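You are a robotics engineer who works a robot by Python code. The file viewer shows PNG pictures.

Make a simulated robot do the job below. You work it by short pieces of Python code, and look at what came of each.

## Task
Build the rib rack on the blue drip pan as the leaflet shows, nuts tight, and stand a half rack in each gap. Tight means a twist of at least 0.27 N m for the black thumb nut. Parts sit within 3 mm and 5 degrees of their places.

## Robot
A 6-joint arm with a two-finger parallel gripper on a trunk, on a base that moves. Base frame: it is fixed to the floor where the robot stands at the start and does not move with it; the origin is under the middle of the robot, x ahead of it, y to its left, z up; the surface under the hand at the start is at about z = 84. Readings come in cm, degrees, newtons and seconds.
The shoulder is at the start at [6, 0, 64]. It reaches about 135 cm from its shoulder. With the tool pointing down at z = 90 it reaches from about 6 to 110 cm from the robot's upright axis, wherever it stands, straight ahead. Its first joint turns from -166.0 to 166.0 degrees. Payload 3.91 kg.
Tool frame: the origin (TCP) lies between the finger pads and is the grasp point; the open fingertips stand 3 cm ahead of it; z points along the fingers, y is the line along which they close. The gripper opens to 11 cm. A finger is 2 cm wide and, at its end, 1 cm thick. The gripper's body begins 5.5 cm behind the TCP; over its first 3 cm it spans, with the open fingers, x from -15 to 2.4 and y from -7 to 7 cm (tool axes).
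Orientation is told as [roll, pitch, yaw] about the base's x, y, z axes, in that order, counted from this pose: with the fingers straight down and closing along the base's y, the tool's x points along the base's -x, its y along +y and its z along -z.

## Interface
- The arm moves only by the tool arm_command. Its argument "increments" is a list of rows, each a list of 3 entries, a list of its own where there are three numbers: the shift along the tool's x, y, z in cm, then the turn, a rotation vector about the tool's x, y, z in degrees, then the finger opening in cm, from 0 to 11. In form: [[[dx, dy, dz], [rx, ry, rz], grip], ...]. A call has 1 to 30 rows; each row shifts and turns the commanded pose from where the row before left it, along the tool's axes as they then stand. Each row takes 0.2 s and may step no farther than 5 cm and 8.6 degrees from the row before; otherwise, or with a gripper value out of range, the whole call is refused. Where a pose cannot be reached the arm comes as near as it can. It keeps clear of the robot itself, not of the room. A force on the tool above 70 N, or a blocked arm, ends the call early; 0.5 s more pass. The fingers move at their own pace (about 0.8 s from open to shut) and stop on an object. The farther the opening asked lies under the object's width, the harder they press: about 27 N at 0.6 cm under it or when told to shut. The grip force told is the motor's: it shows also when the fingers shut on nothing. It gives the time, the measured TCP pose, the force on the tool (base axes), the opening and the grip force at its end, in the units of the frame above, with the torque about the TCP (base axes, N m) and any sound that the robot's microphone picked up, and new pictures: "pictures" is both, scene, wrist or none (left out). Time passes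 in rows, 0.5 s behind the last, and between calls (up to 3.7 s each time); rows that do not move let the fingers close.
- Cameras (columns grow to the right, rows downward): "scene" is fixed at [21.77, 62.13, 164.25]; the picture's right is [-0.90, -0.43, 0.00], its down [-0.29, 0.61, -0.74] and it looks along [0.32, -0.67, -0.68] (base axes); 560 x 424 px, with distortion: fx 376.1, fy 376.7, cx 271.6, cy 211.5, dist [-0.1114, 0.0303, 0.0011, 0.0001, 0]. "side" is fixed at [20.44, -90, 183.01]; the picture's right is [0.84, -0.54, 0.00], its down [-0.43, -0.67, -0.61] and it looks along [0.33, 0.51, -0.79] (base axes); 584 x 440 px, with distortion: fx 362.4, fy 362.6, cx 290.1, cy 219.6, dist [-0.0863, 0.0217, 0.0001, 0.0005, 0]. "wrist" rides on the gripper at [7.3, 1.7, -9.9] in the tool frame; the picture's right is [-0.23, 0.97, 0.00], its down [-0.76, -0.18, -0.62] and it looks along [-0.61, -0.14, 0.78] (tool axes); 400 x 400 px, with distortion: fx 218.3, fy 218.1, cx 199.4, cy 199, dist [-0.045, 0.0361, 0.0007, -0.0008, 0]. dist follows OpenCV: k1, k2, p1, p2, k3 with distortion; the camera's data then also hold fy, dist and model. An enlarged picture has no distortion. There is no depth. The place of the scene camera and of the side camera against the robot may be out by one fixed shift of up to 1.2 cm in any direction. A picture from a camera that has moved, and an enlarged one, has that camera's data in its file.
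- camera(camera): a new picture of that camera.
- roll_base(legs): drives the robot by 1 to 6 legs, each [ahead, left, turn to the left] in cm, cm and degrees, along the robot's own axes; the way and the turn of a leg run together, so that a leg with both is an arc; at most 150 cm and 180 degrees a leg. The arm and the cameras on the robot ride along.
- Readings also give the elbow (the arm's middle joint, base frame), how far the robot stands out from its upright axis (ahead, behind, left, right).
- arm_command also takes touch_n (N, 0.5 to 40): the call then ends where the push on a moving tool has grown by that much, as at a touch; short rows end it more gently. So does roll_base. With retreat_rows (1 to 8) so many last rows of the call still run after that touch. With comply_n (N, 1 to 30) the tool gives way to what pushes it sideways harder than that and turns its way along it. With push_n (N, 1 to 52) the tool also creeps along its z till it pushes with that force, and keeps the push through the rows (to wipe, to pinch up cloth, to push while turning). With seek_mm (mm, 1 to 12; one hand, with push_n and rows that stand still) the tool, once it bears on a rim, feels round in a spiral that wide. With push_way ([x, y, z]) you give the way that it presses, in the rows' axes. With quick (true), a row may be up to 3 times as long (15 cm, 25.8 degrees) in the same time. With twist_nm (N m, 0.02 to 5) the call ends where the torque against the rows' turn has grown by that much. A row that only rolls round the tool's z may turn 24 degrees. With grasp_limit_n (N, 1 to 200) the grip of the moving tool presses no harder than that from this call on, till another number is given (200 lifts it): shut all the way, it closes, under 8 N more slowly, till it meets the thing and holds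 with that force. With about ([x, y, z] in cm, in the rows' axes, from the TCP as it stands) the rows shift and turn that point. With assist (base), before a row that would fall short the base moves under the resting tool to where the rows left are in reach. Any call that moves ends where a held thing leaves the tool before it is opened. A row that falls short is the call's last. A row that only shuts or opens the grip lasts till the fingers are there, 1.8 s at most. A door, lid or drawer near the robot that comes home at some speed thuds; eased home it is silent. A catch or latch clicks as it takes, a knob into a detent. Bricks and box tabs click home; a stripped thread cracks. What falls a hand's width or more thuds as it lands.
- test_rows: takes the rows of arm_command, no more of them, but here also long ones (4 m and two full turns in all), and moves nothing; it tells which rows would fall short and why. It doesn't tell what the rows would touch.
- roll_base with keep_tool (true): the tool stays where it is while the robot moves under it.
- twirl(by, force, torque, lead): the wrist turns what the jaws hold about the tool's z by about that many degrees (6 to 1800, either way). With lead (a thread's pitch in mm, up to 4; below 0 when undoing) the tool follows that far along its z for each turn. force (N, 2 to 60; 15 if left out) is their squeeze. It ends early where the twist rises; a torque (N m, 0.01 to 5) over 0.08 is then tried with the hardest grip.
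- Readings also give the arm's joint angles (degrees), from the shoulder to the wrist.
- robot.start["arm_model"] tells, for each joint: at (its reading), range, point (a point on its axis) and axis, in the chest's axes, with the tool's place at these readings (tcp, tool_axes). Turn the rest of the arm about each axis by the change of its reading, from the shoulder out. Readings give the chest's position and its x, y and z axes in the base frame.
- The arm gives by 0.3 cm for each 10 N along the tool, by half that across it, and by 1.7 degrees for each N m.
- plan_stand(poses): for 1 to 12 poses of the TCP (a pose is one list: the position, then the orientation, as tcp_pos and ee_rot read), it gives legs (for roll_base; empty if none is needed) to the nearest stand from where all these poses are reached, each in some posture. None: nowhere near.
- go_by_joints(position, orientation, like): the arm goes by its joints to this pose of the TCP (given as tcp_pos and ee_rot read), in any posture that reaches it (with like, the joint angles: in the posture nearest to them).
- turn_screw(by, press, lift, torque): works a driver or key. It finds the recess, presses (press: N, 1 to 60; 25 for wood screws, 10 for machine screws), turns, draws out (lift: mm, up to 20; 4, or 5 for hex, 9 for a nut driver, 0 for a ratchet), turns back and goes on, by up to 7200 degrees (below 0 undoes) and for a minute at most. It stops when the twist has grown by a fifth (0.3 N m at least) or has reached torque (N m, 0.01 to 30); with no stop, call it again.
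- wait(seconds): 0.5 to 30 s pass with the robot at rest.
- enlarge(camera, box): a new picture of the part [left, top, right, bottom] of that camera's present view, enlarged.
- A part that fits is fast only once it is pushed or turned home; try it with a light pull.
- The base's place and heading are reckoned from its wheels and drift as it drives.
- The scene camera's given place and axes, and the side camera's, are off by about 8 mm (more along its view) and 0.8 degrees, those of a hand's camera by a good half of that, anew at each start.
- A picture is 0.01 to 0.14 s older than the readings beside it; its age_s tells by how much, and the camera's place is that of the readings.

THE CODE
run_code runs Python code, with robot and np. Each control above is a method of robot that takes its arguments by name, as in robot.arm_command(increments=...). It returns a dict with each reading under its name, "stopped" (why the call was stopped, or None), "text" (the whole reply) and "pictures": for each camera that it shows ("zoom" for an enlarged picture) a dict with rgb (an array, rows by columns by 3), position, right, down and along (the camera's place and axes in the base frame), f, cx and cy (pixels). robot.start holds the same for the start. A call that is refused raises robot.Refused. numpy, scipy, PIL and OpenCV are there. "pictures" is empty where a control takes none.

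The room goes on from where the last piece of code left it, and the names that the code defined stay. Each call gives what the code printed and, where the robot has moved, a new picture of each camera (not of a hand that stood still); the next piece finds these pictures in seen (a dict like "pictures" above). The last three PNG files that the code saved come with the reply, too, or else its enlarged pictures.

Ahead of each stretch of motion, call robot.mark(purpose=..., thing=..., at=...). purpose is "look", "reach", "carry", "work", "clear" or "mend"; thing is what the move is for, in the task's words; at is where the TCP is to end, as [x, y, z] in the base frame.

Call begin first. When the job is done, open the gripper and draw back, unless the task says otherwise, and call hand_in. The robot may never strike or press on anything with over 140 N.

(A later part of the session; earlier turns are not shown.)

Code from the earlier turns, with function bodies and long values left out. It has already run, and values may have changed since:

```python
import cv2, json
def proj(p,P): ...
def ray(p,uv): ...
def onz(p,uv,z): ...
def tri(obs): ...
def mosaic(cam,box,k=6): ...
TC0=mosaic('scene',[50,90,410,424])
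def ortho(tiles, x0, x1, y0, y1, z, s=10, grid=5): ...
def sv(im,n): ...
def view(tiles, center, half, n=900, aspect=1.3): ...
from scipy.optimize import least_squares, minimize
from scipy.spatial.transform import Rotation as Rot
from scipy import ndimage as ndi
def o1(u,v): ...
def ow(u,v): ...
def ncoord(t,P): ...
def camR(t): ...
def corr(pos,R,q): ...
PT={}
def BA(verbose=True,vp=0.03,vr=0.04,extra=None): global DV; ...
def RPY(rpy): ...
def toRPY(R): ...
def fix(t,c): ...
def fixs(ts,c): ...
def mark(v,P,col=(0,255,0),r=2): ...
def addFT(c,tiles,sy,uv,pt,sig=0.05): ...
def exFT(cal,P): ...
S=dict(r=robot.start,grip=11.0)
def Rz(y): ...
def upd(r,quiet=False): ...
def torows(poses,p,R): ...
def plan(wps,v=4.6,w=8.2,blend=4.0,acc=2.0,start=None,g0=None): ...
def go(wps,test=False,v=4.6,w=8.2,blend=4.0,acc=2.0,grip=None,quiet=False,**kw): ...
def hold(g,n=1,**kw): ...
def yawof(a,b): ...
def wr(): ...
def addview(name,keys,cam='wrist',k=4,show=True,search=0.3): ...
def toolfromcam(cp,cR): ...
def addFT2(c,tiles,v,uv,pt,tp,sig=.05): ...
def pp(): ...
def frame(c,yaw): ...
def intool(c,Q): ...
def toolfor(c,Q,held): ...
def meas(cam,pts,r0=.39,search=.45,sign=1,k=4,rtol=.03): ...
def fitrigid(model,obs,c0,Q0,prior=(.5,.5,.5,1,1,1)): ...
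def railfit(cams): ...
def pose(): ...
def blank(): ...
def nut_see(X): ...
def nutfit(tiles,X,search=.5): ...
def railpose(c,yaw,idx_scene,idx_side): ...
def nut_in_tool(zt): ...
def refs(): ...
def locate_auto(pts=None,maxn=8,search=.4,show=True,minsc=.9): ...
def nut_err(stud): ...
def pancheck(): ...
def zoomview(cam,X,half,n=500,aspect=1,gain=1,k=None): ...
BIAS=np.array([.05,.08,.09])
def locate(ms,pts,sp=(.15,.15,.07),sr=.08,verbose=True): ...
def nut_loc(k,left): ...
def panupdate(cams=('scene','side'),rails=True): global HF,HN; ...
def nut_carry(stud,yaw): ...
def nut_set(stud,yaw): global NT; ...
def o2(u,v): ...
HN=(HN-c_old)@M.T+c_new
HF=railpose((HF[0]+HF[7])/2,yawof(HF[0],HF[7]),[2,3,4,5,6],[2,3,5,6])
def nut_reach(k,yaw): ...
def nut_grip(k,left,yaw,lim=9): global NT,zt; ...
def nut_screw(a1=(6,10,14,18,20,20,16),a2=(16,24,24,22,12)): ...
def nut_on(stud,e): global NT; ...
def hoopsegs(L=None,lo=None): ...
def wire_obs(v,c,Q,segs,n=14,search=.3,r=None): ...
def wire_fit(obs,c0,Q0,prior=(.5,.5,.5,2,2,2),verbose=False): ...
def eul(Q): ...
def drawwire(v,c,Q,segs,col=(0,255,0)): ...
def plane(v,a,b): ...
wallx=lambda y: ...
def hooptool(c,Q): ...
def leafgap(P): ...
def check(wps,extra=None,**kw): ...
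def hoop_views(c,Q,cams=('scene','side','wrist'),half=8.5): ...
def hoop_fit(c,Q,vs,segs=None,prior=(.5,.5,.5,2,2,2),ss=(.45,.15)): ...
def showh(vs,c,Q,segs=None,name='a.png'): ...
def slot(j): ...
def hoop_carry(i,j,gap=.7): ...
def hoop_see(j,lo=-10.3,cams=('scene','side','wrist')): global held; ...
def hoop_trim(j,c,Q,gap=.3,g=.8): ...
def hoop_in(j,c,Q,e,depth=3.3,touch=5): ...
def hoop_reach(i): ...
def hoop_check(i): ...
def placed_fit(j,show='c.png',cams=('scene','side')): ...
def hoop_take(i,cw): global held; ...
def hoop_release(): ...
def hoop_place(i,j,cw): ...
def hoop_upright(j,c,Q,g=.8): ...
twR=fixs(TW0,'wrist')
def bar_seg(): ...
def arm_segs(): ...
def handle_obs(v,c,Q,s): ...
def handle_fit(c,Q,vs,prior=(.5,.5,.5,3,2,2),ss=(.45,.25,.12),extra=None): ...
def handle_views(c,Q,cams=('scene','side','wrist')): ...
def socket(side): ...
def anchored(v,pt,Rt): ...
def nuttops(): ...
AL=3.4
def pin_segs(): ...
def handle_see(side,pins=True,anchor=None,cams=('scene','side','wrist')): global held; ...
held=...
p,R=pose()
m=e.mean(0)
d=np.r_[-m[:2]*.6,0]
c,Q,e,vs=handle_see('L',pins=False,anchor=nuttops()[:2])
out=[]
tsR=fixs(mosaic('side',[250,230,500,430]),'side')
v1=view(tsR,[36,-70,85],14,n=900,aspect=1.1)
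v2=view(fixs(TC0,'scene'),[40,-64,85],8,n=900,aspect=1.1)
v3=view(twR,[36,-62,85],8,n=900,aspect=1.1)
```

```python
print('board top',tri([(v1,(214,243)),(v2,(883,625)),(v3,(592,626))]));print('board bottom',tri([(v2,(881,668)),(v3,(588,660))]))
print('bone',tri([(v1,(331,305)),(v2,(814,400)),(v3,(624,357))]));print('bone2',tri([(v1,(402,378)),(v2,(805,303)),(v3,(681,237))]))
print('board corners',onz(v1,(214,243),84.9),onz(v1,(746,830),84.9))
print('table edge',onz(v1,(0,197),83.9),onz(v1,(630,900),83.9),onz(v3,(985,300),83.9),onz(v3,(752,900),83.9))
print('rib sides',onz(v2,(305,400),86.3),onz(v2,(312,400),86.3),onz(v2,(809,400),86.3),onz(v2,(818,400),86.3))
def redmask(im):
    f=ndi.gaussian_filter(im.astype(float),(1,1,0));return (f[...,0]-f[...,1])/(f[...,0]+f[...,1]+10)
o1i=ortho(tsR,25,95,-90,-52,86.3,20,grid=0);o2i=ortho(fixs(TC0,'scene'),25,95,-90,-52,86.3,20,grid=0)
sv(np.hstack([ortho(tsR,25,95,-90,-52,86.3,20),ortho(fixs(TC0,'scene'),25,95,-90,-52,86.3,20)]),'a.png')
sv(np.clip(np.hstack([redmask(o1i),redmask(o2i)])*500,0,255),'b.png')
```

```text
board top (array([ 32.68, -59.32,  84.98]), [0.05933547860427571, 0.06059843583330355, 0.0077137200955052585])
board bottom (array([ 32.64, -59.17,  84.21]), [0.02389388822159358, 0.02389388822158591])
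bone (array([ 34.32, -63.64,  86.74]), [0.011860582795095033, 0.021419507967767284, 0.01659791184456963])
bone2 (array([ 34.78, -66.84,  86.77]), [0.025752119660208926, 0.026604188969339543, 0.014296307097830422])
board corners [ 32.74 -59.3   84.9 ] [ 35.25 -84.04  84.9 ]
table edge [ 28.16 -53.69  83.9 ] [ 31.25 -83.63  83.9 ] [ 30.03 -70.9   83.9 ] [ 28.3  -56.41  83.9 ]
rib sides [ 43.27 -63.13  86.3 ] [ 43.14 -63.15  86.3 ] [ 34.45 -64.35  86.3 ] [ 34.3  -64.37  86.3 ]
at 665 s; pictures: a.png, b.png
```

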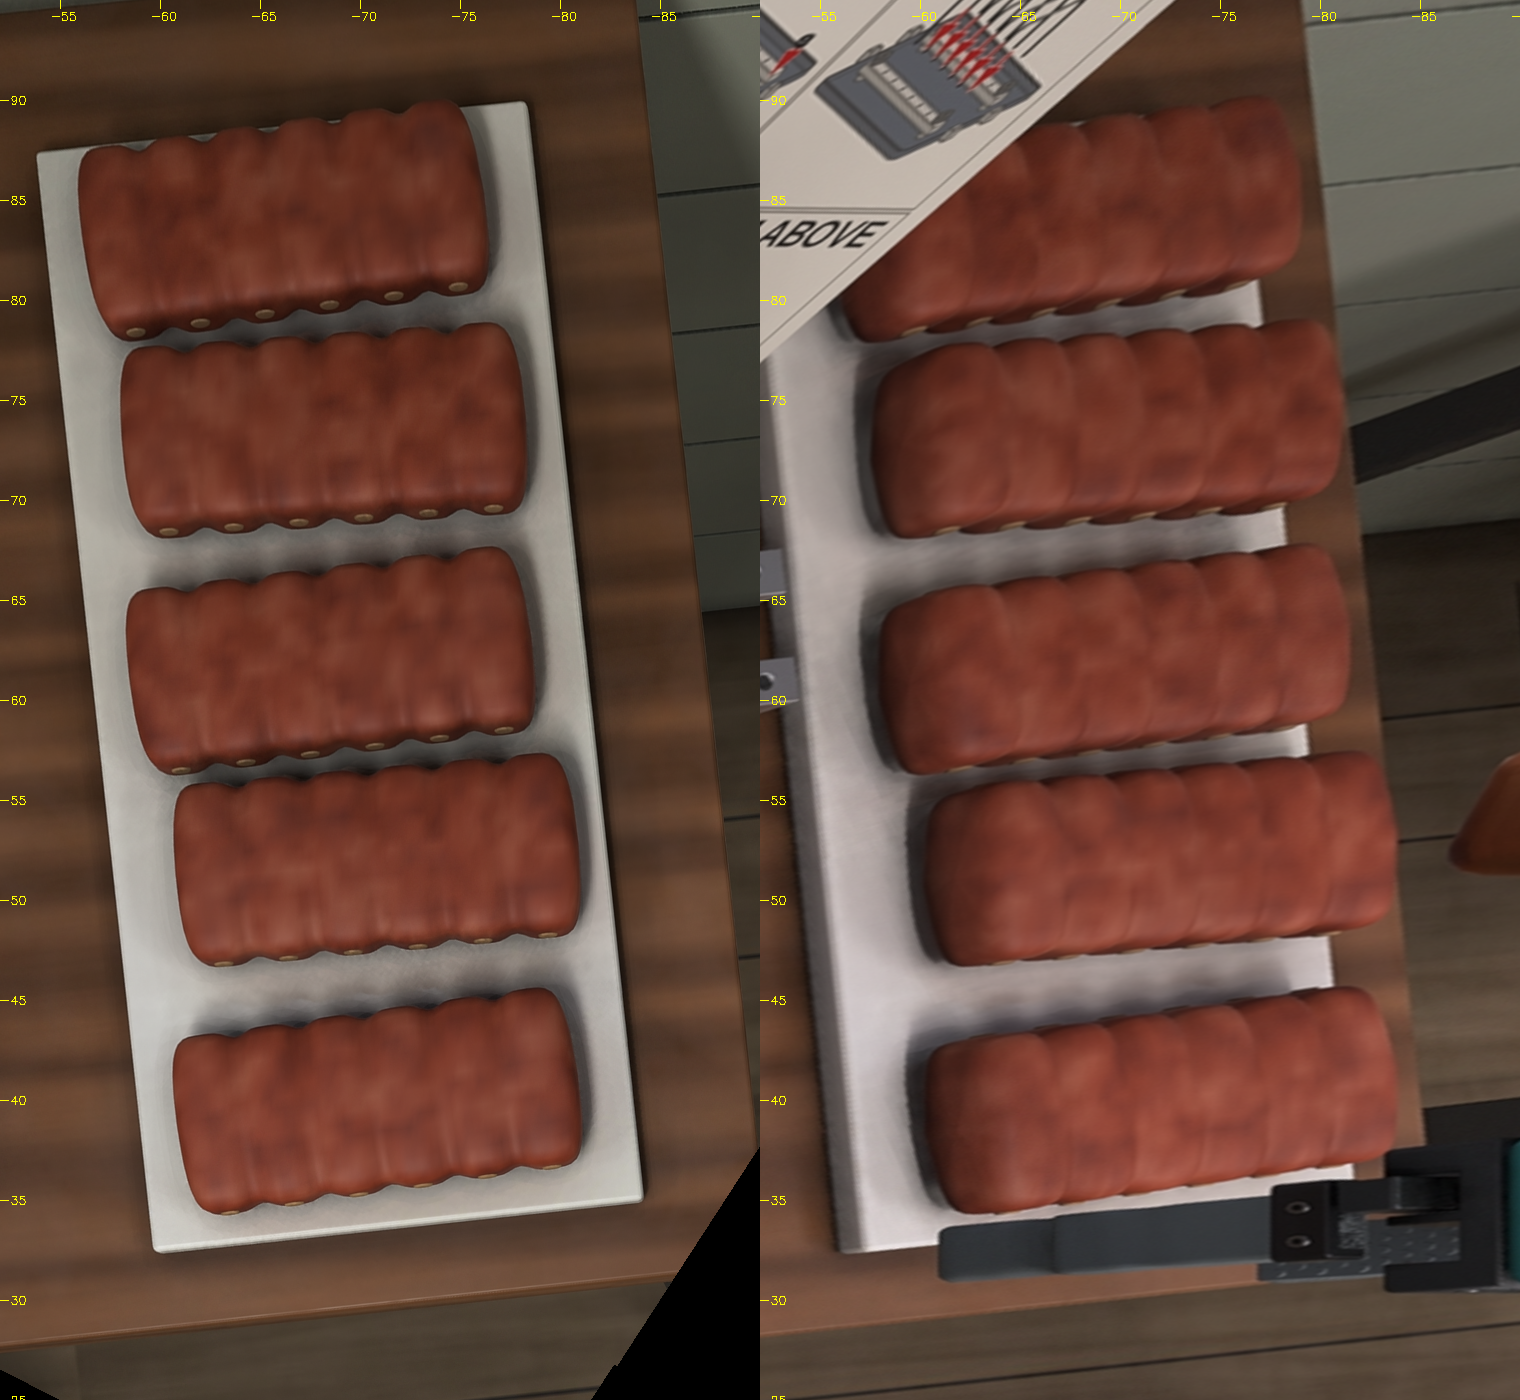

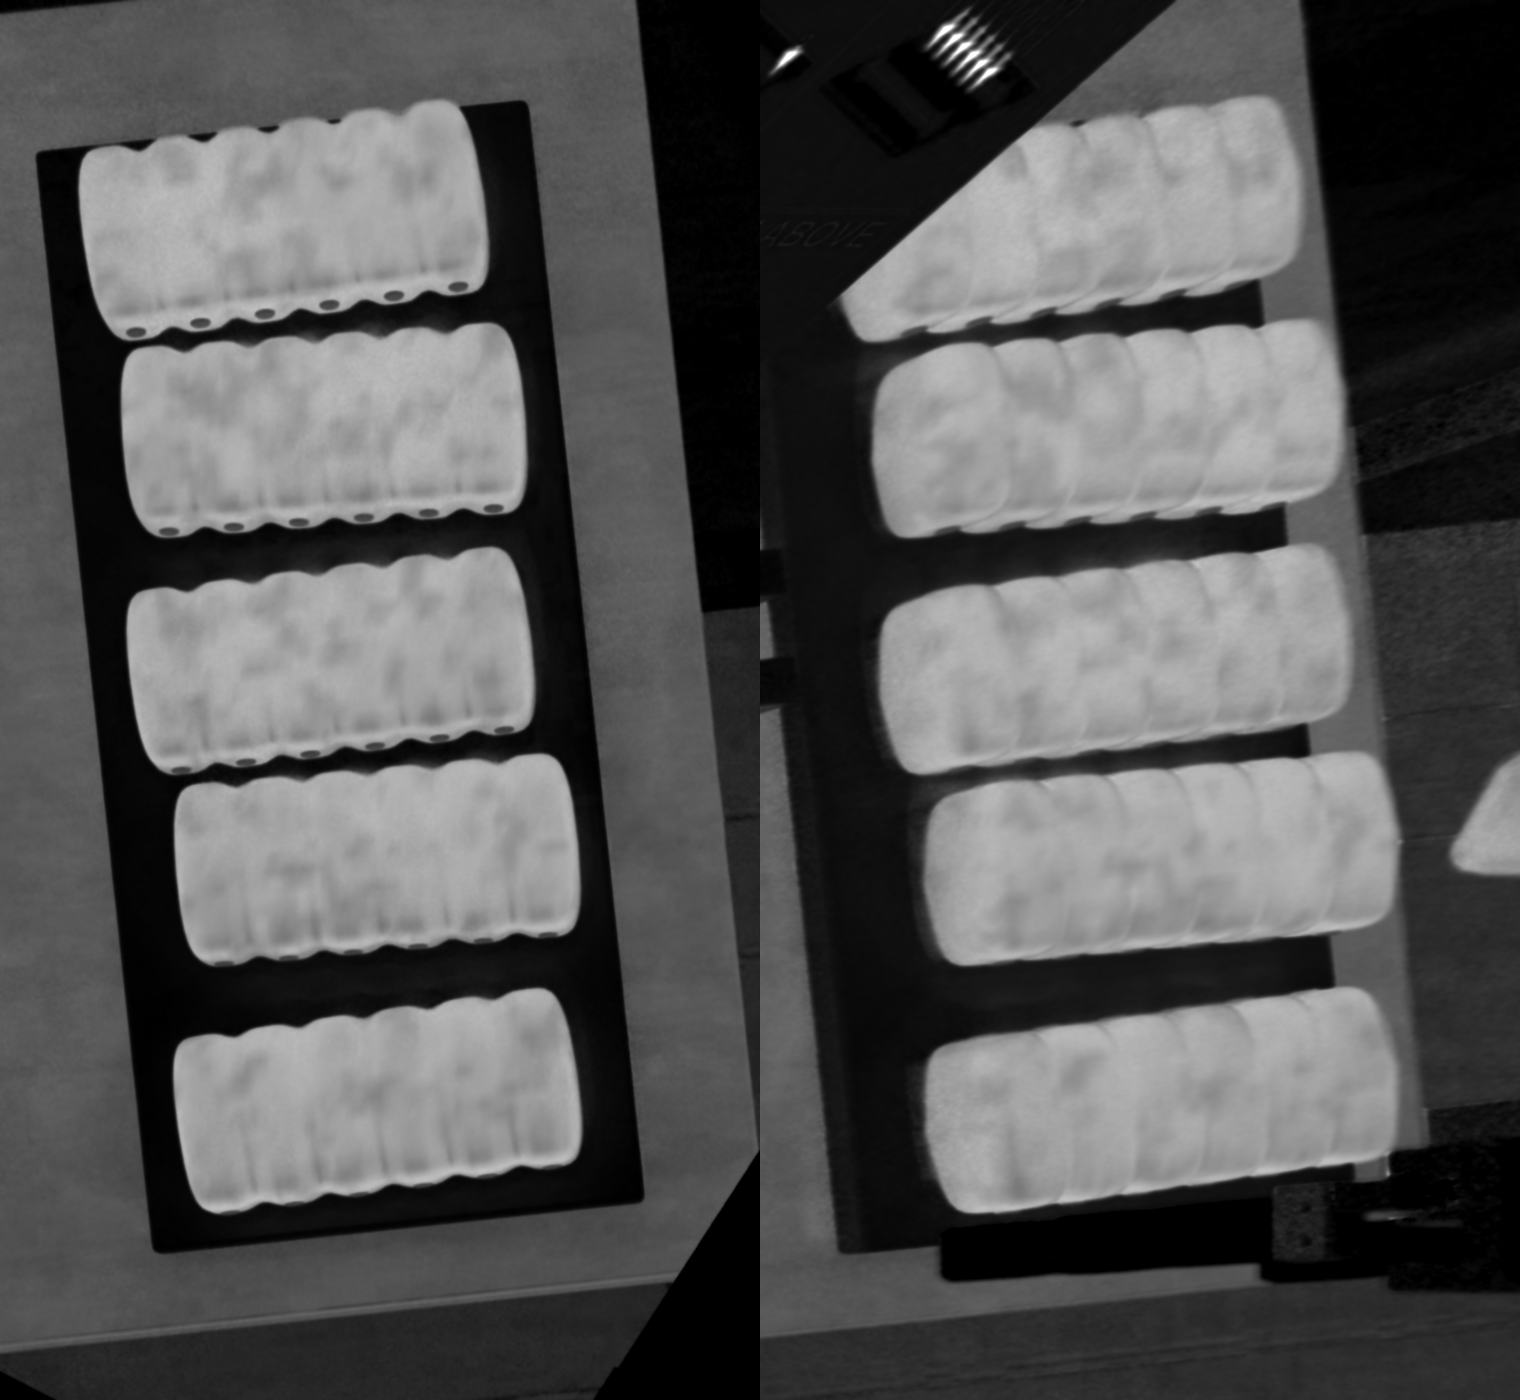

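```python
BX=np.array([-2.5,-1.5,-.5,.5,1.5,2.5])*3.245;RW=4.48
def bone_obs(v,X,rad=1.0):
    uv=proj(v,X);D=np.linalg.norm(X-v['position']);r=rad/D*v['f'];h,w=v['rgb'].shape[:2]
    if not(r*.5<uv[0]<w-r*.5 and r*.5<uv[1]<h-r*.5):return None
    if 'bm' not in v:
        f=ndi.gaussian_filter(v['rgb'].astype(float),(.8,.8,0));R_,G_,B_=f[...,0],f[...,1],f[...,2]
        v['red']=ndi.uniform_filter((G_/(R_+1)<.5).astype(float),max(int(r*1.6),3))
        v['bm']=(G_/(R_+1)>.56)&(G_/(R_+1)<.88)&(B_/(G_+1)<.76)&(R_>45)
        v['lab'],n=ndi.label(v['bm']);v['cen']=np.array(ndi.center_of_mass(v['bm'],v['lab'],range(1,n+1))).reshape(-1,2)[:,::-1];v['area']=np.bincount(v['lab'].ravel())[1:]
    a=v['area']*(D/v['f'])**2;ok=(a>.06)&(a<1.0)&(np.linalg.norm(v['cen']-uv,axis=1)<r)
    if not ok.any():return None
    i=np.where(ok)[0];i=i[np.argmin(np.linalg.norm(v['cen'][i]-uv,axis=1)-a[i]*r)]
    return dict(o=v['position'],P=v['position']+ray(v,v['cen'][i])*D,uv=v['cen'][i],a=a[i],sig=.04)
BONES=np.array([[x,0,RW] for x in BX])
def rib_fit(c,Q,vs,prior=(1,1,1,3,3,3),rad=1.0,model=None,name='a.png'):
    model=BONES if model is None else model
    for it in range(2):
        obs=[]
        for v in vs:
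            for i,b in enumerate(model):
                if (Q@[0,0,np.sign(b[2])])@(v['position']-c-Q@b)/np.linalg.norm(v['position']-c)<.15:continue
                m=bone_obs(v,c+Q@b,rad if it==0 else min(rad,.5))
                if m:m['v']=v;obs.append((i,m))
        if not obs:print('no bones');break
        c,Q=fitrigid(model,obs,c,Q,prior)
    if name:
        out=[]
        for v in vs:
            u=dict(v,rgb=v['rgb'].copy());mark(u,[c+Q@b for b in model],(0,255,0),2)
            for i,m in obs:
                if m['v'] is v:cv2.circle(u['rgb'],tuple(int(x) for x in m['uv']),7,(0,200,255),1)
            mark(u,[c+Q@[x,y,z] for x in(-10.1,10.1) for y in(0,) for z in(-RW,0,RW)],(255,255,0),1);out.append(u['rgb'])
        sv(np.hstack(out),name)
    return c,Q,len(obs)
def flatQ(yaw):
    # rib x along +Y(ish), rib z toward the robot, rib y = z cross x
    a=np.radians(yaw);x=np.array([-np.sin(a),np.cos(a),0]);z=np.array([-np.cos(a),-np.sin(a),0]);return np.stack([x,np.cross(z,x),z],1)
def flatyaw(Q):return np.degrees(np.arctan2(-Q[0,0],Q[1,0]))
RIB=[];ends=[((228,1213),(552,1167)),((224,964),(548,935)),((181,771),(504,730)),((169,532),(494,509)),((136,332),(459,287))]
cam0=tsR[0]['position']
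for a,b in ends:
    A_,B_=[np.array([95-v/20,-52-u/20,86.3]) for u,v in(a,b)];A_,B_=[cam0+(P-cam0)*(86.75-cam0[2])/(86.3-cam0[2]) for P in(A_,B_)]
    Q=flatQ(yawof(B_,A_)-90);c=(A_+B_)/2-Q@[0,0,RW];print(np.linalg.norm(A_-B_),c,flatyaw(Q));RIB.append((c,Q))
for i in range(4):
    (c,Q),(c2,Q2)=RIB[i],RIB[i+1];print('gap',i,[round(float((Q.T@(c+Q@[x,0,-RW]-c2))[2]*0+(Q2.T@(c+Q@[x,0,-RW]-c2))[2]-RW),2) for x in(-8,0,8)])
MID=(HN[3]+HN[4]+HF[3]+HF[4])/4;PYAW=np.mean([yawof(HN[j],HF[j]) for j in range(1,7)]);print(MID,PYAW)
Qf=flatQ(PYAW)
RP=np.stack([[1,0,0],[0,-1,0],[0,0,-1.]],1)   # pinch tool in rib frame
print(toRPY(Qf@RP),Qf@RP)
Rw=Rz(PYAW-90);cT=MID*[1,1,0]+[-1,0,97.5]
qP=cT+Qf@[0,0,RW+.9]
p,R=pose()
go([(p+[0,0,14],R,11),([41,-15,106],Rz(0),11),(cT+[0,0,6],Rw,11),(qP+[-5,0,1],Qf@RP,6),(qP,Qf@RP,6),(qP+[0,0,4],Qf@RP,6),(MID+[0,0,21],Rz(PYAW),6)],test=True)
blank()
```

```text
16.28679970985453 [ 39.87 -70.96  86.75] 8.080581381601078
16.18955693017291 [ 51.87 -70.99  86.75] 5.11469645222688
16.204314299263725 [ 61.75 -68.66  86.75] 7.234151035037568
16.215316230161235 [ 73.22 -68.36  86.75] 4.048029350742226
16.230584317825084 [ 83.69 -66.37  86.75] 7.931332017104509
gap 0 [2.58, 2.99, 3.41]
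gap 1 [1.44, 1.14, 0.85]
gap 2 [2.07, 2.51, 2.96]
gap 3 [2.24, 1.69, 1.15]
[ 41.25 -22.74  87.11] -0.7370627661034711
[ 90.     0.   -90.74] [[ 0.01  0.    1.  ]
 [ 1.    0.   -0.01]
 [ 0.    1.    0.  ]]
55 rows
every row is in reach
at 665 s; pictures: scene, wrist, side, a.png
```

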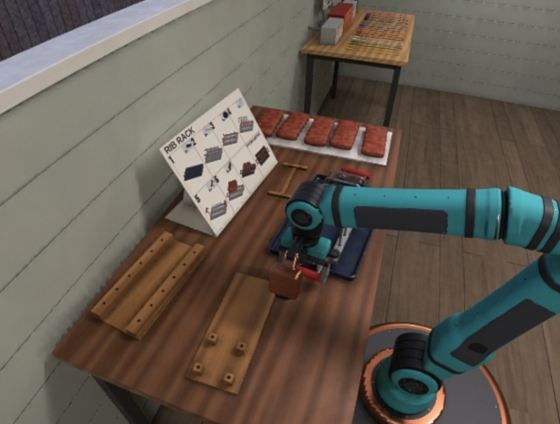

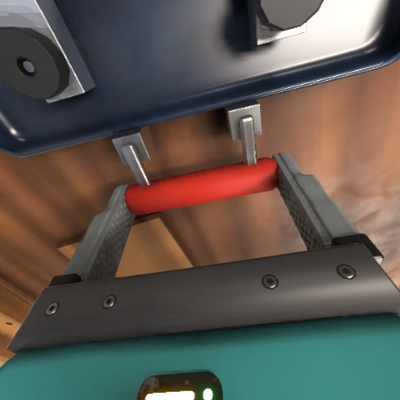

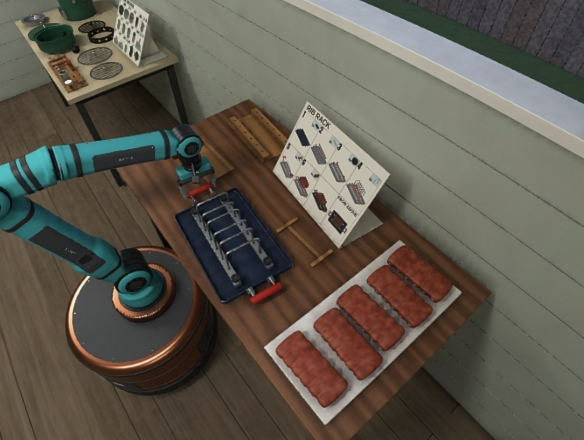

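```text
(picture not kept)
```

```python
p,R=pose();robot.mark(purpose='clear',thing='second red handle',at=[float(x) for x in p])
hold(11)
GD=1.85   # rib mid-plane in the tool for the width grip
def rib_reach(i,g=10.6,first=False,off=0.):
    c,Q=RIB[i];Rg=Rz(flatyaw(Q)-90);q=c+[0,0,GD]-BIAS-Q[:,2]*off;p,R=pose()
    robot.mark(purpose='reach',thing='half rack',at=[float(x) for x in q])
    if first: wps=[(p+[0,0,13],R,11),([q[0],-52,102],Rz(-55),g),(q+[0,0,9],Rg,g),(q+[0,0,3.9],Rg,g)];bl=[4,6,4]
    else: wps=[(p+[0,0,4.5],R,5),([(p[0]+2*q[0])/3,min(-56,q[1]+12),102],Rz(-65),g),(q+[0,0,9],Rg,g),(q+[0,0,3.9],Rg,g)];bl=[2.5,8,4]
    kw=dict(v=4.8,blend=bl,acc=2.8);gp=check(wps,**kw)
    if min(gp[:2])<2:print('TOO CLOSE');return
    go(wps,**kw);pp()
def rib_outline(c,Q,z=0):
    P=[]
    for s in(1,-1):
        for x in np.arange(-9.0,9.01,.5):P.append(c+Q@[x,z,s*RW])
    for s in(1,-1):
        for w_ in np.arange(-3,3.1,1):P.append(c+Q@[s*10.1,z,w_])
    return P
def rib_flatcheck(i):
    c,Q=RIB[i];vs=[zoomview('side',c,11,n=700,aspect=1)]
    c2,Q2,n=rib_fit(c,Q,vs,prior=(1,1,.01,.01,3,.01),rad=1.2,name=None);print('side sees',n,c2,flatyaw(Q2),'moved',c2-c)
    tw=fixs(mosaic('wrist',[40,0,360,280],3),'wrist');s=30;x0,x1,y0,y1=c[0]-11,c[0]+11,c[1]-12,c[1]+12
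    im=ortho(tw,x0,x1,y0,y1,c[2],s)
    px=lambda P:(int(round((y1-P[1])*s)),int(round((x1-P[0])*s)))
    for P in rib_outline(c,Q):cv2.circle(im,px(P),1,(0,255,0),-1)
    for b in BX:
        for sg in(1,-1):cv2.circle(im,px(c+Q@[b,0,sg*RW]),3,(0,255,255),1)
    w=robot.camera(camera='wrist')['pictures']['wrist'];a,A=toolfromcam(w['position'],camR(w));g=S['r']['finger_gap']/2
    for sg in(1,-1):cv2.polylines(im,[np.array([px(a+A@[x,sg*y,3]) for x,y in((-1,g),(1,g),(1,g+1),(-1,g+1))])],True,(255,255,0),1)
    u=dict(vs[0],rgb=vs[0]['rgb'].copy());mark(u,[c2+Q2@b for b in BONES]);mark(u,rib_outline(c,Q),(255,255,0),1)
    sv(np.hstack([im,cv2.resize(u['rgb'],(im.shape[0],im.shape[0]))]),'a.png');return tw
rib_reach(0,first=True);tw=rib_flatcheck(0)
for side in'LR':
    cs_,Qs,a,b=socket(side);c0=cs_+Qs@[0,-AL,.3];v2=handle_views(c0,Qs,('scene','side'));cR,QR=handle_fit(c0,Qs,v2);print(side,'handle',cR,eul(QR),cR-cs_)
```

```text
t 665.4 p [41.42, 1.16, 89.61] rot [0.4, 0.1, 89.4] F [-0.5, -0.6, -0.8] T [0.0, -0.01, 0.02] gap 10.99 0.1 j [-1.8, -22.6, 0.0, 128.3, -0.1, 74.6, -87.6] stop None ['mean force: [-0.36, -0.17, 0.25]', "joints allow a turn about the tool's z of: [260.0, -80.0]", 'stops so far: 1, the hardest at 107 N']
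29 rows; leaflet gap 24.1 wall gap 39.5 hand low 95.8
t 672.8 p [40.09, -71.07, 92.11] rot [0.1, 0.3, -81.7] F [0.6, 0.1, 0.7] T [-0.03, 0.01, 0.04] gap 10.6 0.0 j [64.4, 19.2, 0.0, 81.5, 0.2, 79.4, 17.2] stop None ["joints allow a turn about the tool's z of: [150.0, -190.0]", 'stops so far: 1, the hardest at 107 N']
pose [ 40.13 -71.06  92.02] [  0.12   0.26 -81.66]
res [0.02 0.01 0.   0.01 0.02]
res [0.02 0.01 0.   0.01 0.02]
side sees 5 [ 39.91 -70.99  86.75] 8.075305829295893 moved [ 0.04 -0.03 -0.  ]
wire inliers 71/80 med 0.010
L handle [41.47  1.19 87.28] [  4.17  -0.05 179.76] [0.04 3.5  0.35]
wire inliers 41/80 med 0.038
R handle [ 40.97 -46.47  87.34] [ 2.61  0.08 -1.14] [-0.08 -3.31  0.41]
at 673 s; pictures: scene, wrist, side, a.png
```

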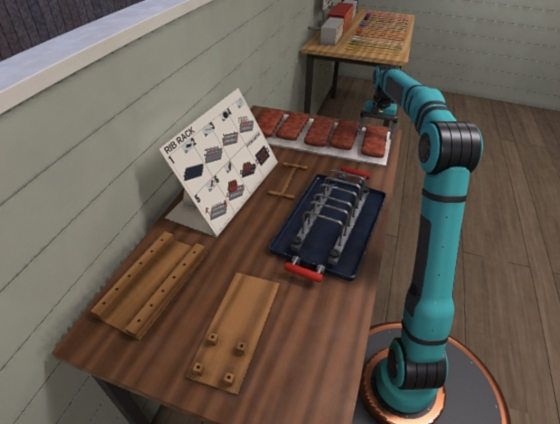

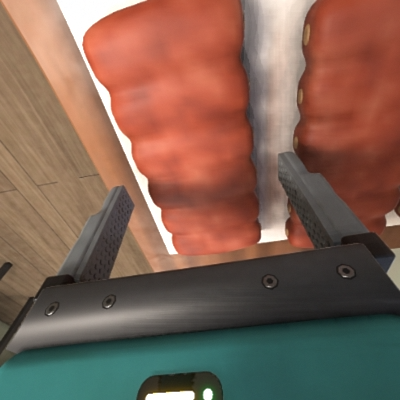

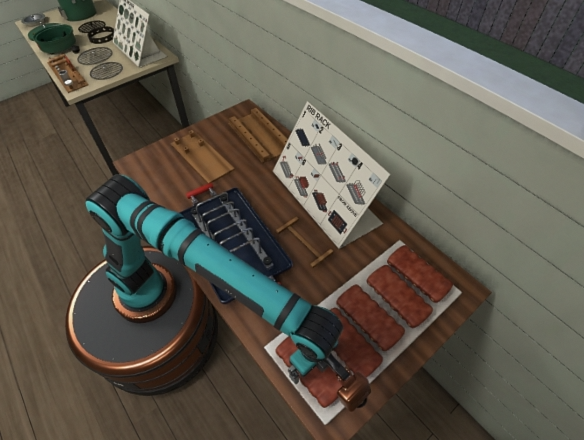

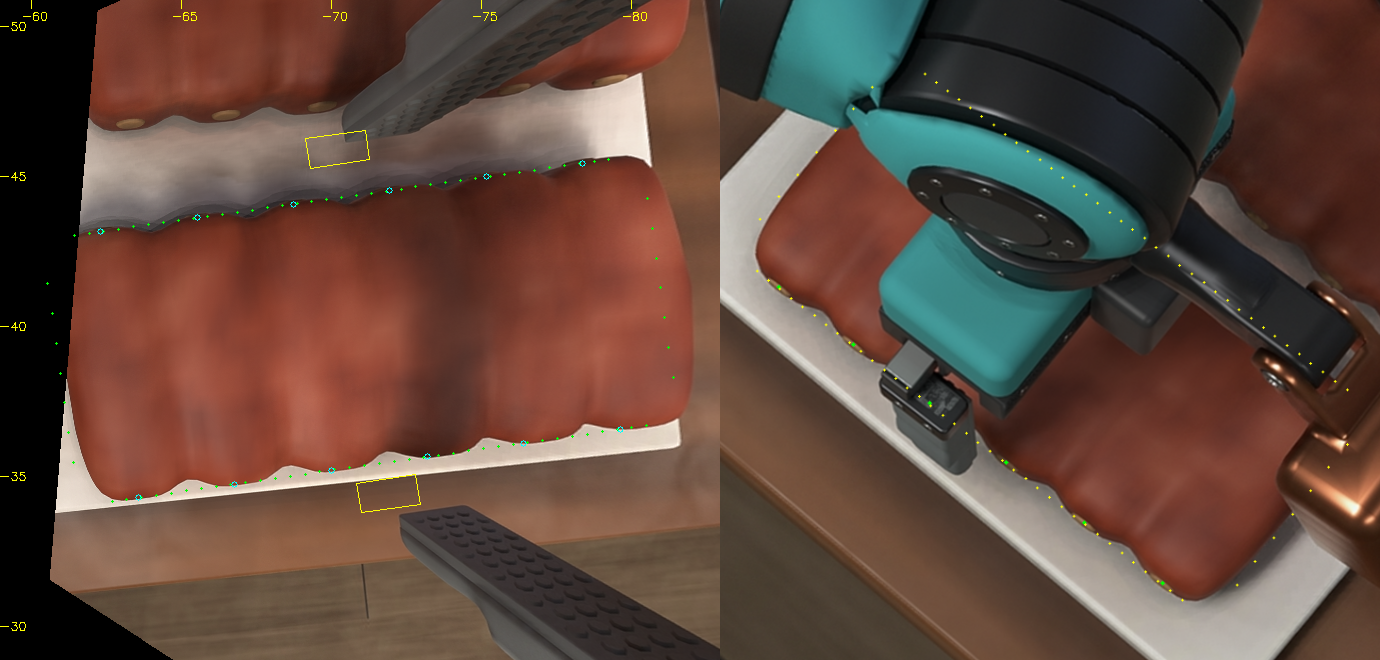

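```python
def camtool():
    w=robot.camera(camera='wrist')['pictures']['wrist'];return toolfromcam(w['position'],camR(w))
def rib_grip(i,d_seen=(0,0),g=10.4,off=0.,touch=12):
    global held
    c,Q=RIB[i];a,A=camtool();p,R=pose();cs=c+np.r_[d_seen,0];t=cs-Q[:,2]*off+[0,0,GD-.08];d=t-a
    r=go([(p+np.r_[d[:2]*.85,-.8],R,g),(p+np.r_[d[:2]*.85,d[2]],R,g)],v=1.2,acc=1.5,blend=.4,quiet=True,**(dict(touch_n=touch) if touch else {}))
    if r['stopped']:print(r['stopped'],r['wrist_force']);pp();return False
    hold(0);a,A=camtool();hh=A.T@(cs-[0,0,.08]-a);hh[1]=0
    held=(hh,Rz(-90).T@flatQ(0));print('held',hh);return True
XO=-1.2;ZT=95.79+1.75
def rib_lay(i,gap=.9):
    p,R=pose();cT=MID*[1,1,0]+[XO,0,ZT+gap];q,Rq=toolfor(cT-BIAS,flatQ(PYAW),held)
    robot.mark(purpose='carry',thing='half rack onto the hoops, to take it anew by its thickness',at=[float(q[0]),float(q[1]),float(q[2]-gap)])
    zt=q[2]+1.6;mid=np.array([q[0]+(p[0]-q[0])*.5,-52,zt])
    wps=[(p+[0,0,7],R,0),(mid,Rq,0),([q[0],q[1],zt],Rq,0),(q,Rq,0)];kw=dict(v=4.2,blend=[3,5,1.4],acc=3.2)
    ex=np.array([held[0]+held[1]@[x,y,z] for x in(-10,10) for y in(-1.7,1.7) for z in(-4.5,4.5)])
    gp=check(wps,ex,**kw)
    rows,out=plan(wps,**kw);low=min([P[2] for qq,RR,_ in out for P in qq+ex@RR.T if P[1]>-37]);print('lowest over rack',low)
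    if min(gp[:2])<2 or low<96.4:print('TOO CLOSE');return False
    r=go(wps,**kw);pp();return not r['stopped']
ok=rib_grip(0,(0,-.15),touch=None)
if ok:ok=rib_lay(0)
```

```text
t 675.2 p [40.0, -70.91, 88.62] rot [0.0, 0.4, -81.6] F [1.4, -0.1, 2.0] T [-0.1, 0.21, 0.03] gap 8.97 26.8 j [64.5, 19.5, 0.0, 84.5, 0.1, 76.1, 17.1] stop None ['mean force: [-0.05, 0.0, 1.13]', "joints allow a turn about the tool's z of: [150.0, -190.0]", 'stops so far: 1, the hardest at 107 N']
held [-0.17  0.    1.98]
17 rows; leaflet gap 27.9 wall gap 49.8 hand low 94.8
lowest over rack 96.65
t 679.9 p [39.83, -22.57, 100.03] rot [0.1, -0.2, -90.6] F [0.1, -0.6, -4.7] T [0.01, 0.02, 0.0] gap 8.97 27.0 j [33.7, -18.5, 0.0, 114.5, -0.1, 83.8, 56.9] stop None ["joints allow a turn about the tool's z of: [110.0, -230.0]", 'stops so far: 1, the hardest at 107 N']
pose [ 39.84 -22.61  99.99] [  0.17  -0.15 -90.59]
at 680 s; pictures: scene, wrist, side
```

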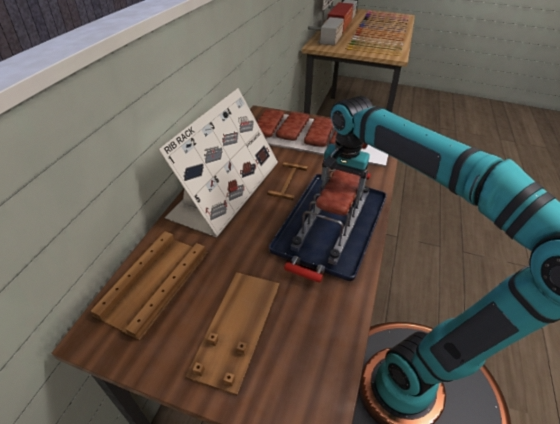

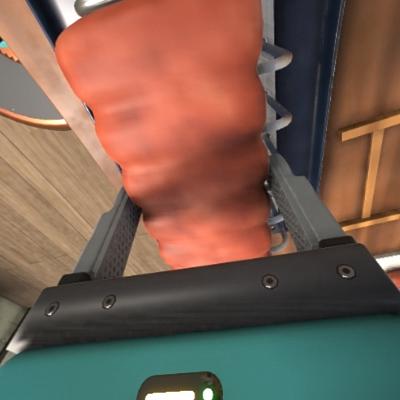

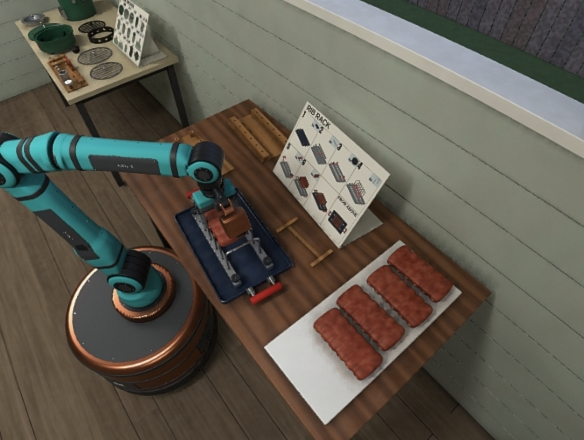

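```python
def rib_down():
    p,R=pose();r=go([(p+[0,0,-1.9],R,0)],v=.25,acc=1,touch_n=5);pp();print('down',p[2]-pose()[0][2]);return r
rib_down();p,R=pose();c=p+BIAS+R@held[0];Q=R@held[1];print(c)
out=[]
for cam in('scene','side'):
    v=zoomview(cam,c,12,n=800);mark(v,rib_outline(c,Q),(255,255,0),1);mark(v,[c+Q@b for b in BONES]);out.append(v['rgb'])
sv(np.hstack(out),'a.png')
```

```text
t 681.7 p [39.77, -22.69, 99.38] rot [0.1, -0.2, -90.8] F [-1.0, 0.2, -4.3] T [0.05, -0.01, -0.03] gap 8.97 26.8 j [34.0, -18.5, 0.0, 115.1, 0.0, 83.1, 56.7] stop stopped in row 7: the force on the tool changed by as much as was asked; the commanded pose now lies on the row's line, as far along as the tool got ["joints allow a turn about the tool's z of: [110.0, -230.0]", 'stops so far: 1, the hardest at 107 N', "stopped in row 7: the force on the tool changed by as much as was asked; the commanded pose now lies on the row's line, as far along as the tool got"]
pose [ 39.81 -22.72  99.31] [  0.14  -0.11 -90.74]
down 0.6796773836994987
[ 39.86 -22.81  97.42]
at 682 s; pictures: scene, wrist, side, a.png
```

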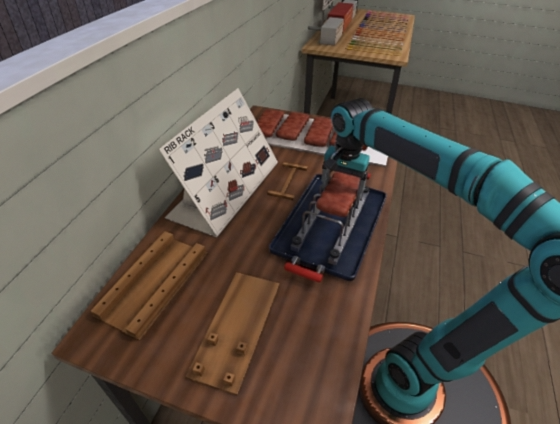

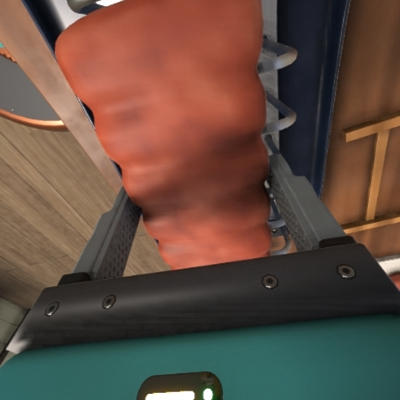

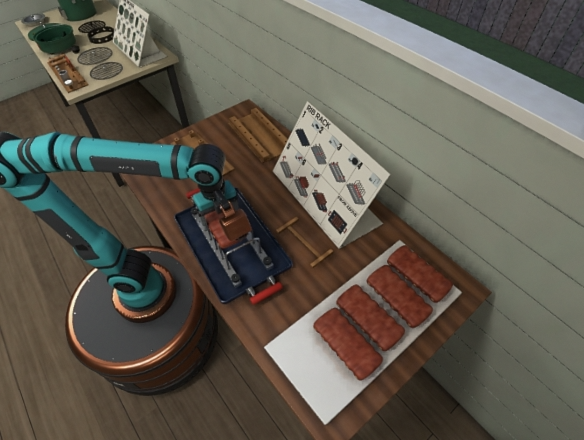

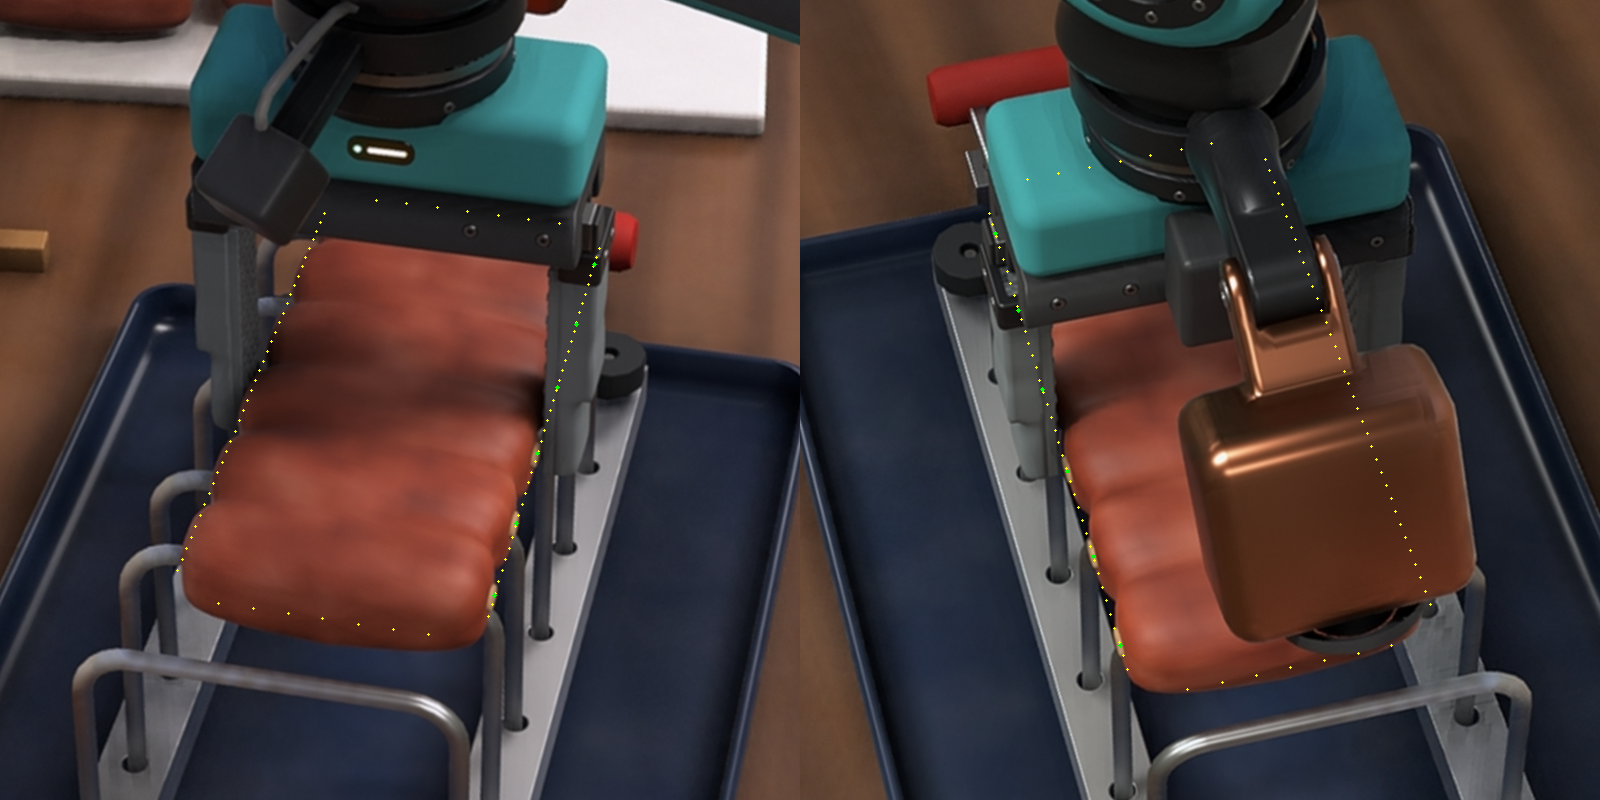

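```python
def finger_pts(g):
    P=[]
    for s in(1,-1):
        for z in np.arange(-5.5,3.01,.5):
            t=1.0 if z>1.1 else 1.45 if z>-4.2 else 1.8
            for y in(g/2,g/2+t):
                for x in(-1,1):P.append((x,s*y,z))
    return np.array(P)
def boxdist(P,c,Q,h):
    L=np.abs((P-c)@Q)-h;return np.linalg.norm(np.maximum(L,0),axis=1)+np.minimum(L.max(1),0)
GP=5.6   # opening for the pinch
def swing_plan(c,Q):
    # c,Q: lying rib in the reading frame
    p,R=pose();g0=10.6;piv0=p+R@[0,-g0/2,3];Rend=Q@RP
    piv1=c+Q@[0,0,RW+1.3]+Rend@[0,-GP/2,0]
    rv=Rot.from_matrix(R.T@Rend).as_rotvec();n=13;k=np.arange(n)+.5;sp=np.minimum(1,np.minimum(k,n-k)/1.8);ts=np.cumsum(sp)/sp.sum();out=[]
    for t in ts:
        Rt=R@Rot.from_rotvec(rv*t).as_matrix();g=np.interp(t,[0,.4,1],[g0,g0,GP])
        piv=piv0+(piv1-piv0)*t+Q[:,2]*.7*np.sin(np.pi*t)+np.array([0,0,.9])*np.sin(np.pi*min(t*1.5,1))
        out.append((piv+Rt@[0,g/2,-3],Rt,g))
    return out
def swing_check(out,c,Q):
    d=[]
    for i,(q,R,g) in enumerate(out):
        d.append(min(boxdist(q+finger_pts(gg)@R.T,c,Q,np.array([10.1,1.6,4.5])).min() for gg in(g,out[min(i+2,len(out)-1)][2])))
    return np.array(d)
p,R=pose();cL=p+R@held[0]-[0,0,.05];QL=R@held[1]
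out=swing_plan(cL,QL);print(swing_check(out,cL,QL));rows=torows(out,p,R)
print(np.array([np.r_[q,toRPY(R_),g] for q,R_,g in out]));print(robot.test_rows(increments=rows)['text']);blank()
```

```text
[0.65 0.33 0.87 1.26 1.11 1.15 1.27 1.34 1.37 1.4  1.51 1.69 1.75]
[[ 39.62 -22.72  99.57   2.37  -0.11 -90.74  10.6 ]
 [ 39.02 -22.72 100.31   9.05  -0.11 -90.74  10.6 ]
 [ 38.22 -22.73 101.07  17.07  -0.11 -90.74  10.6 ]
 [ 37.38 -22.73 101.62  25.09  -0.11 -90.74  10.6 ]
 [ 36.5  -22.73 101.92  33.11  -0.11 -90.74  10.6 ]
 [ 35.45 -22.74 101.81  41.13  -0.11 -90.74  10.14]
 [ 34.37 -22.74 101.3   49.15  -0.11 -90.74   9.4 ]
 [ 33.4  -22.74 100.53  57.17  -0.11 -90.74   8.65]
 [ 32.57 -22.75  99.82  65.19  -0.11 -90.74   7.91]
 [ 31.9  -22.75  99.1   73.21  -0.11 -90.74   7.17]
 [ 31.4  -22.77  98.27  81.23  -0.11 -90.74   6.43]
 [ 31.1  -22.78  97.52  87.92  -0.11 -90.74   5.81]
 [ 31.03 -22.78  97.25  90.14  -0.11 -90.74   5.6 ]]
would fall short: row 13 (row 13: joint 3 at its end (1 is at the shoulder); short by 0.3 cm and 2.0 degrees; no clear posture reaches the last pose from here; it does with the base 7.1 cm ahead and 7.1 to the left; it does with the tool turned by [0.0, 15.0, 0.0] degrees about the base axes; with assist the robot looks for a place from which the rows are in reach)
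at 682 s; pictures: scene, wrist, side, a.png
```

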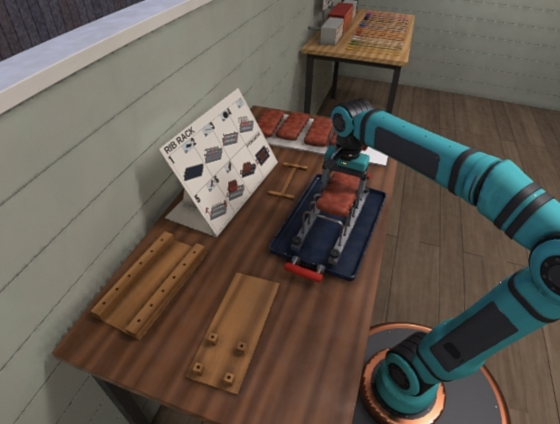

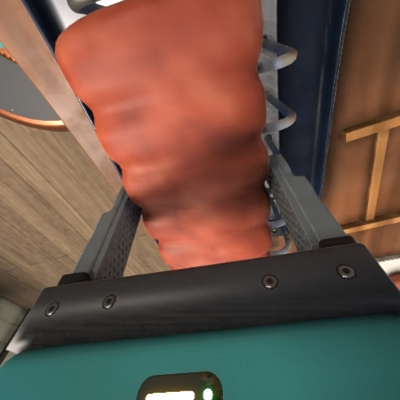

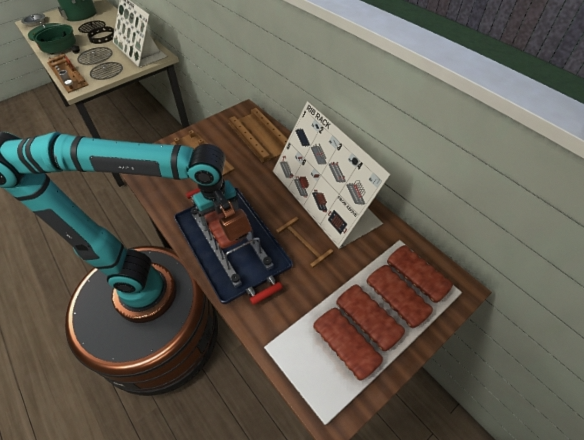

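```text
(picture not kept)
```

```python
AM=robot.start['arm_model'];JI=[0,1,3,4,5,6];CH=np.array(robot.start['chest position'])
def FK(q):
    R=np.eye(3);t=np.zeros(3)
    for i,a in zip(JI,q):
        ax=np.array(AM['axis'][i]);pt=np.array(AM['point'][i]);M=Rot.from_rotvec(ax/np.linalg.norm(ax)*np.radians(a-AM['at'][i])).as_matrix()
        t=t+R@(pt-M@pt);R=R@M
    return CH+R@np.array(AM['tcp'])+t,R@np.array(AM['tool_axes']).T
def IK(p,R,q0=None):
    q0=np.array(S['r']['joint angles'])[JI] if q0 is None else q0
    def f(q):
        a,A=FK(q);return np.r_[a-p,10*Rot.from_matrix(R.T@A).as_rotvec()]
    return least_squares(f,q0).x
q=np.array(S['r']['joint angles'])[JI];print(FK(q)[0],pose()[0])
for qq,R_,g in out[6:]:q=IK(qq,R_,q);print(q)
for y in(-22.7,-27.05):
  for ang in(90,87,84):
    Rr=Rot.from_euler('y',90-ang,degrees=True).as_matrix();piv=np.array([cL[0]+4.5,y,cL[2]])
    print(y,ang,[round(IK(piv+Rr@[-(9+d),0,0],Rr@QL@RP,q)[2],1) for d in(.8,4.3)])
```

```text
[ 39.52 -22.61  99.62] [ 39.81 -22.72  99.31]
[ 60.1  -33.45 129.75  46.86  62.93  16.19]
[ 65.47 -34.71 133.53  57.59  64.03   6.36]
[ 70.27 -35.34 137.19  67.81  66.6   -2.7 ]
[ 74.16 -35.33 140.77  77.28  70.09 -10.79]
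[ 76.88 -34.64 144.35  86.13  74.06 -18.15]
[ 78.15 -33.5  147.26  93.12  77.62 -23.93]
[ 78.36 -33.01 148.22  95.4   78.85 -25.81]
-22.7 90 [np.float64(147.7), np.float64(148.2)]
-22.7 87 [np.float64(146.2), np.float64(146.7)]
-22.7 84 [np.float64(144.8), np.float64(145.0)]
-27.05 90 [np.float64(144.9), np.float64(145.5)]
-27.05 87 [np.float64(143.6), np.float64(143.9)]
-27.05 84 [np.float64(142.2), np.float64(142.4)]
at 682 s; pictures: none, as the robot has not moved
```

```python
GP=6.4;PA=5.0;OV=2.0;TH2=1.55
def pinched(c,Q):
    Rr=Rot.from_rotvec(Q[:,0]*np.radians(PA)).as_matrix();piv=c+Q@[0,0,-4.3]-[0,0,TH2]
    return piv+Rr@(c-piv),Rr@Q
def pinch_pose(c,Q,back=0.):
    c2,Q2=pinched(c,Q);return c2+Q2@[0,0,RW-OV+3+back],Q2@RP
def swing_plan(c,Q):
    p,R=pose();g0=10.6;piv0=p+R@[0,-g0/2,3];qe,Rend=pinch_pose(c,Q,OV+1.2)
    piv1=qe+Rend@[0,-GP/2,3]
    rv=Rot.from_matrix(R.T@Rend).as_rotvec();n=13;k=np.arange(n)+.5;sp=np.minimum(1,np.minimum(k,n-k)/2.2);ts=np.cumsum(sp)/sp.sum();out=[]
    for t in ts:
        Rt=R@Rot.from_rotvec(rv*t).as_matrix();g=np.interp(t,[0,.45,1],[g0,g0,GP])
        piv=piv0+(piv1-piv0)*t+Q[:,2]*.7*np.sin(np.pi*t*t)+np.array([0,0,1.6])*np.sin(np.pi*t**.55)
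        out.append((piv+Rt@[0,g/2,-3],Rt,g))
    return out
print(pinched(cL,QL)[0]-cL,toRPY(pinch_pose(cL,QL)[1]))
def rib_swing():
    global cL,QL
    p,R=pose();cL=p+R@held[0]-[0,0,.05];QL=flatQ(flatyaw(R@held[1]))
    out=swing_plan(cL,QL);d=swing_check(out,cL,QL);print('clear',d)
    t=robot.test_rows(increments=torows(out,p,R))['text'];print(t)
    if 'every row' not in t or d.min()<.45:return False
    robot.mark(purpose='clear',thing='half rack on the hoops',at=[float(x) for x in p])
    S['grip']=10.6;upd(robot.arm_command(increments=[[[0,0,0],[0,0,0],10.6]]),True)
    robot.mark(purpose='reach',thing='half rack by its thickness',at=[float(x) for x in pinch_pose(cL,QL)[0]])
    out=swing_plan(cL,QL);r=upd(robot.arm_command(increments=torows(out,*pose())));S['grip']=GP;pp();return not r['stopped']
ok=rib_swing()
if ok:
    vs=[zoomview('wrist',cL+QL@[0,0,RW],7,n=640,k=3),zoomview('scene',cL,12,n=640),zoomview('side',cL,12,n=640)]
    cS,QS,n=rib_fit(cL,QL,vs[:1],prior=(.15,.5,.4,.1,.5,.3),rad=1.0,name=None);print(n,cS-cL,flatyaw(QS))
    for v in vs:mark(v,[cS+QS@b for b in BONES]);mark(v,rib_outline(cS,QS),(255,255,0),1)
    sv(np.hstack([v['rgb'] for v in vs]),'a.png')
```

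```text
[ 0.15 -0.    0.37] [ 85.14  -0.11 -90.74]
clear [0.73 0.66 0.95 1.07 0.94 0.89 1.14 1.37 1.52 1.59 1.52 1.47 1.48]
every row is in reach
t 686.3 p [31.4, -22.83, 98.42] rot [85.1, -0.4, -91.0] F [-0.2, -0.3, -0.4] T [-0.01, 0.0, 0.0] gap 6.41 0.1 j [78.0, -34.5, 0.0, 145.3, 89.9, 76.2, -20.6] stop None ["joints allow a turn about the tool's z of: [190.0, -150.0]", 'stops so far: 1, the hardest at 107 N']
pose [ 31.44 -22.76  98.5 ] [ 85.11  -0.42 -90.92]
res [0.   0.01 0.01 0.   0.02]
res [0.   0.   0.01 0.   0.01]
5 [0.35 0.16 0.2 ] -0.5653959685580885
at 686 s; pictures: scene, wrist, side, a.png
```

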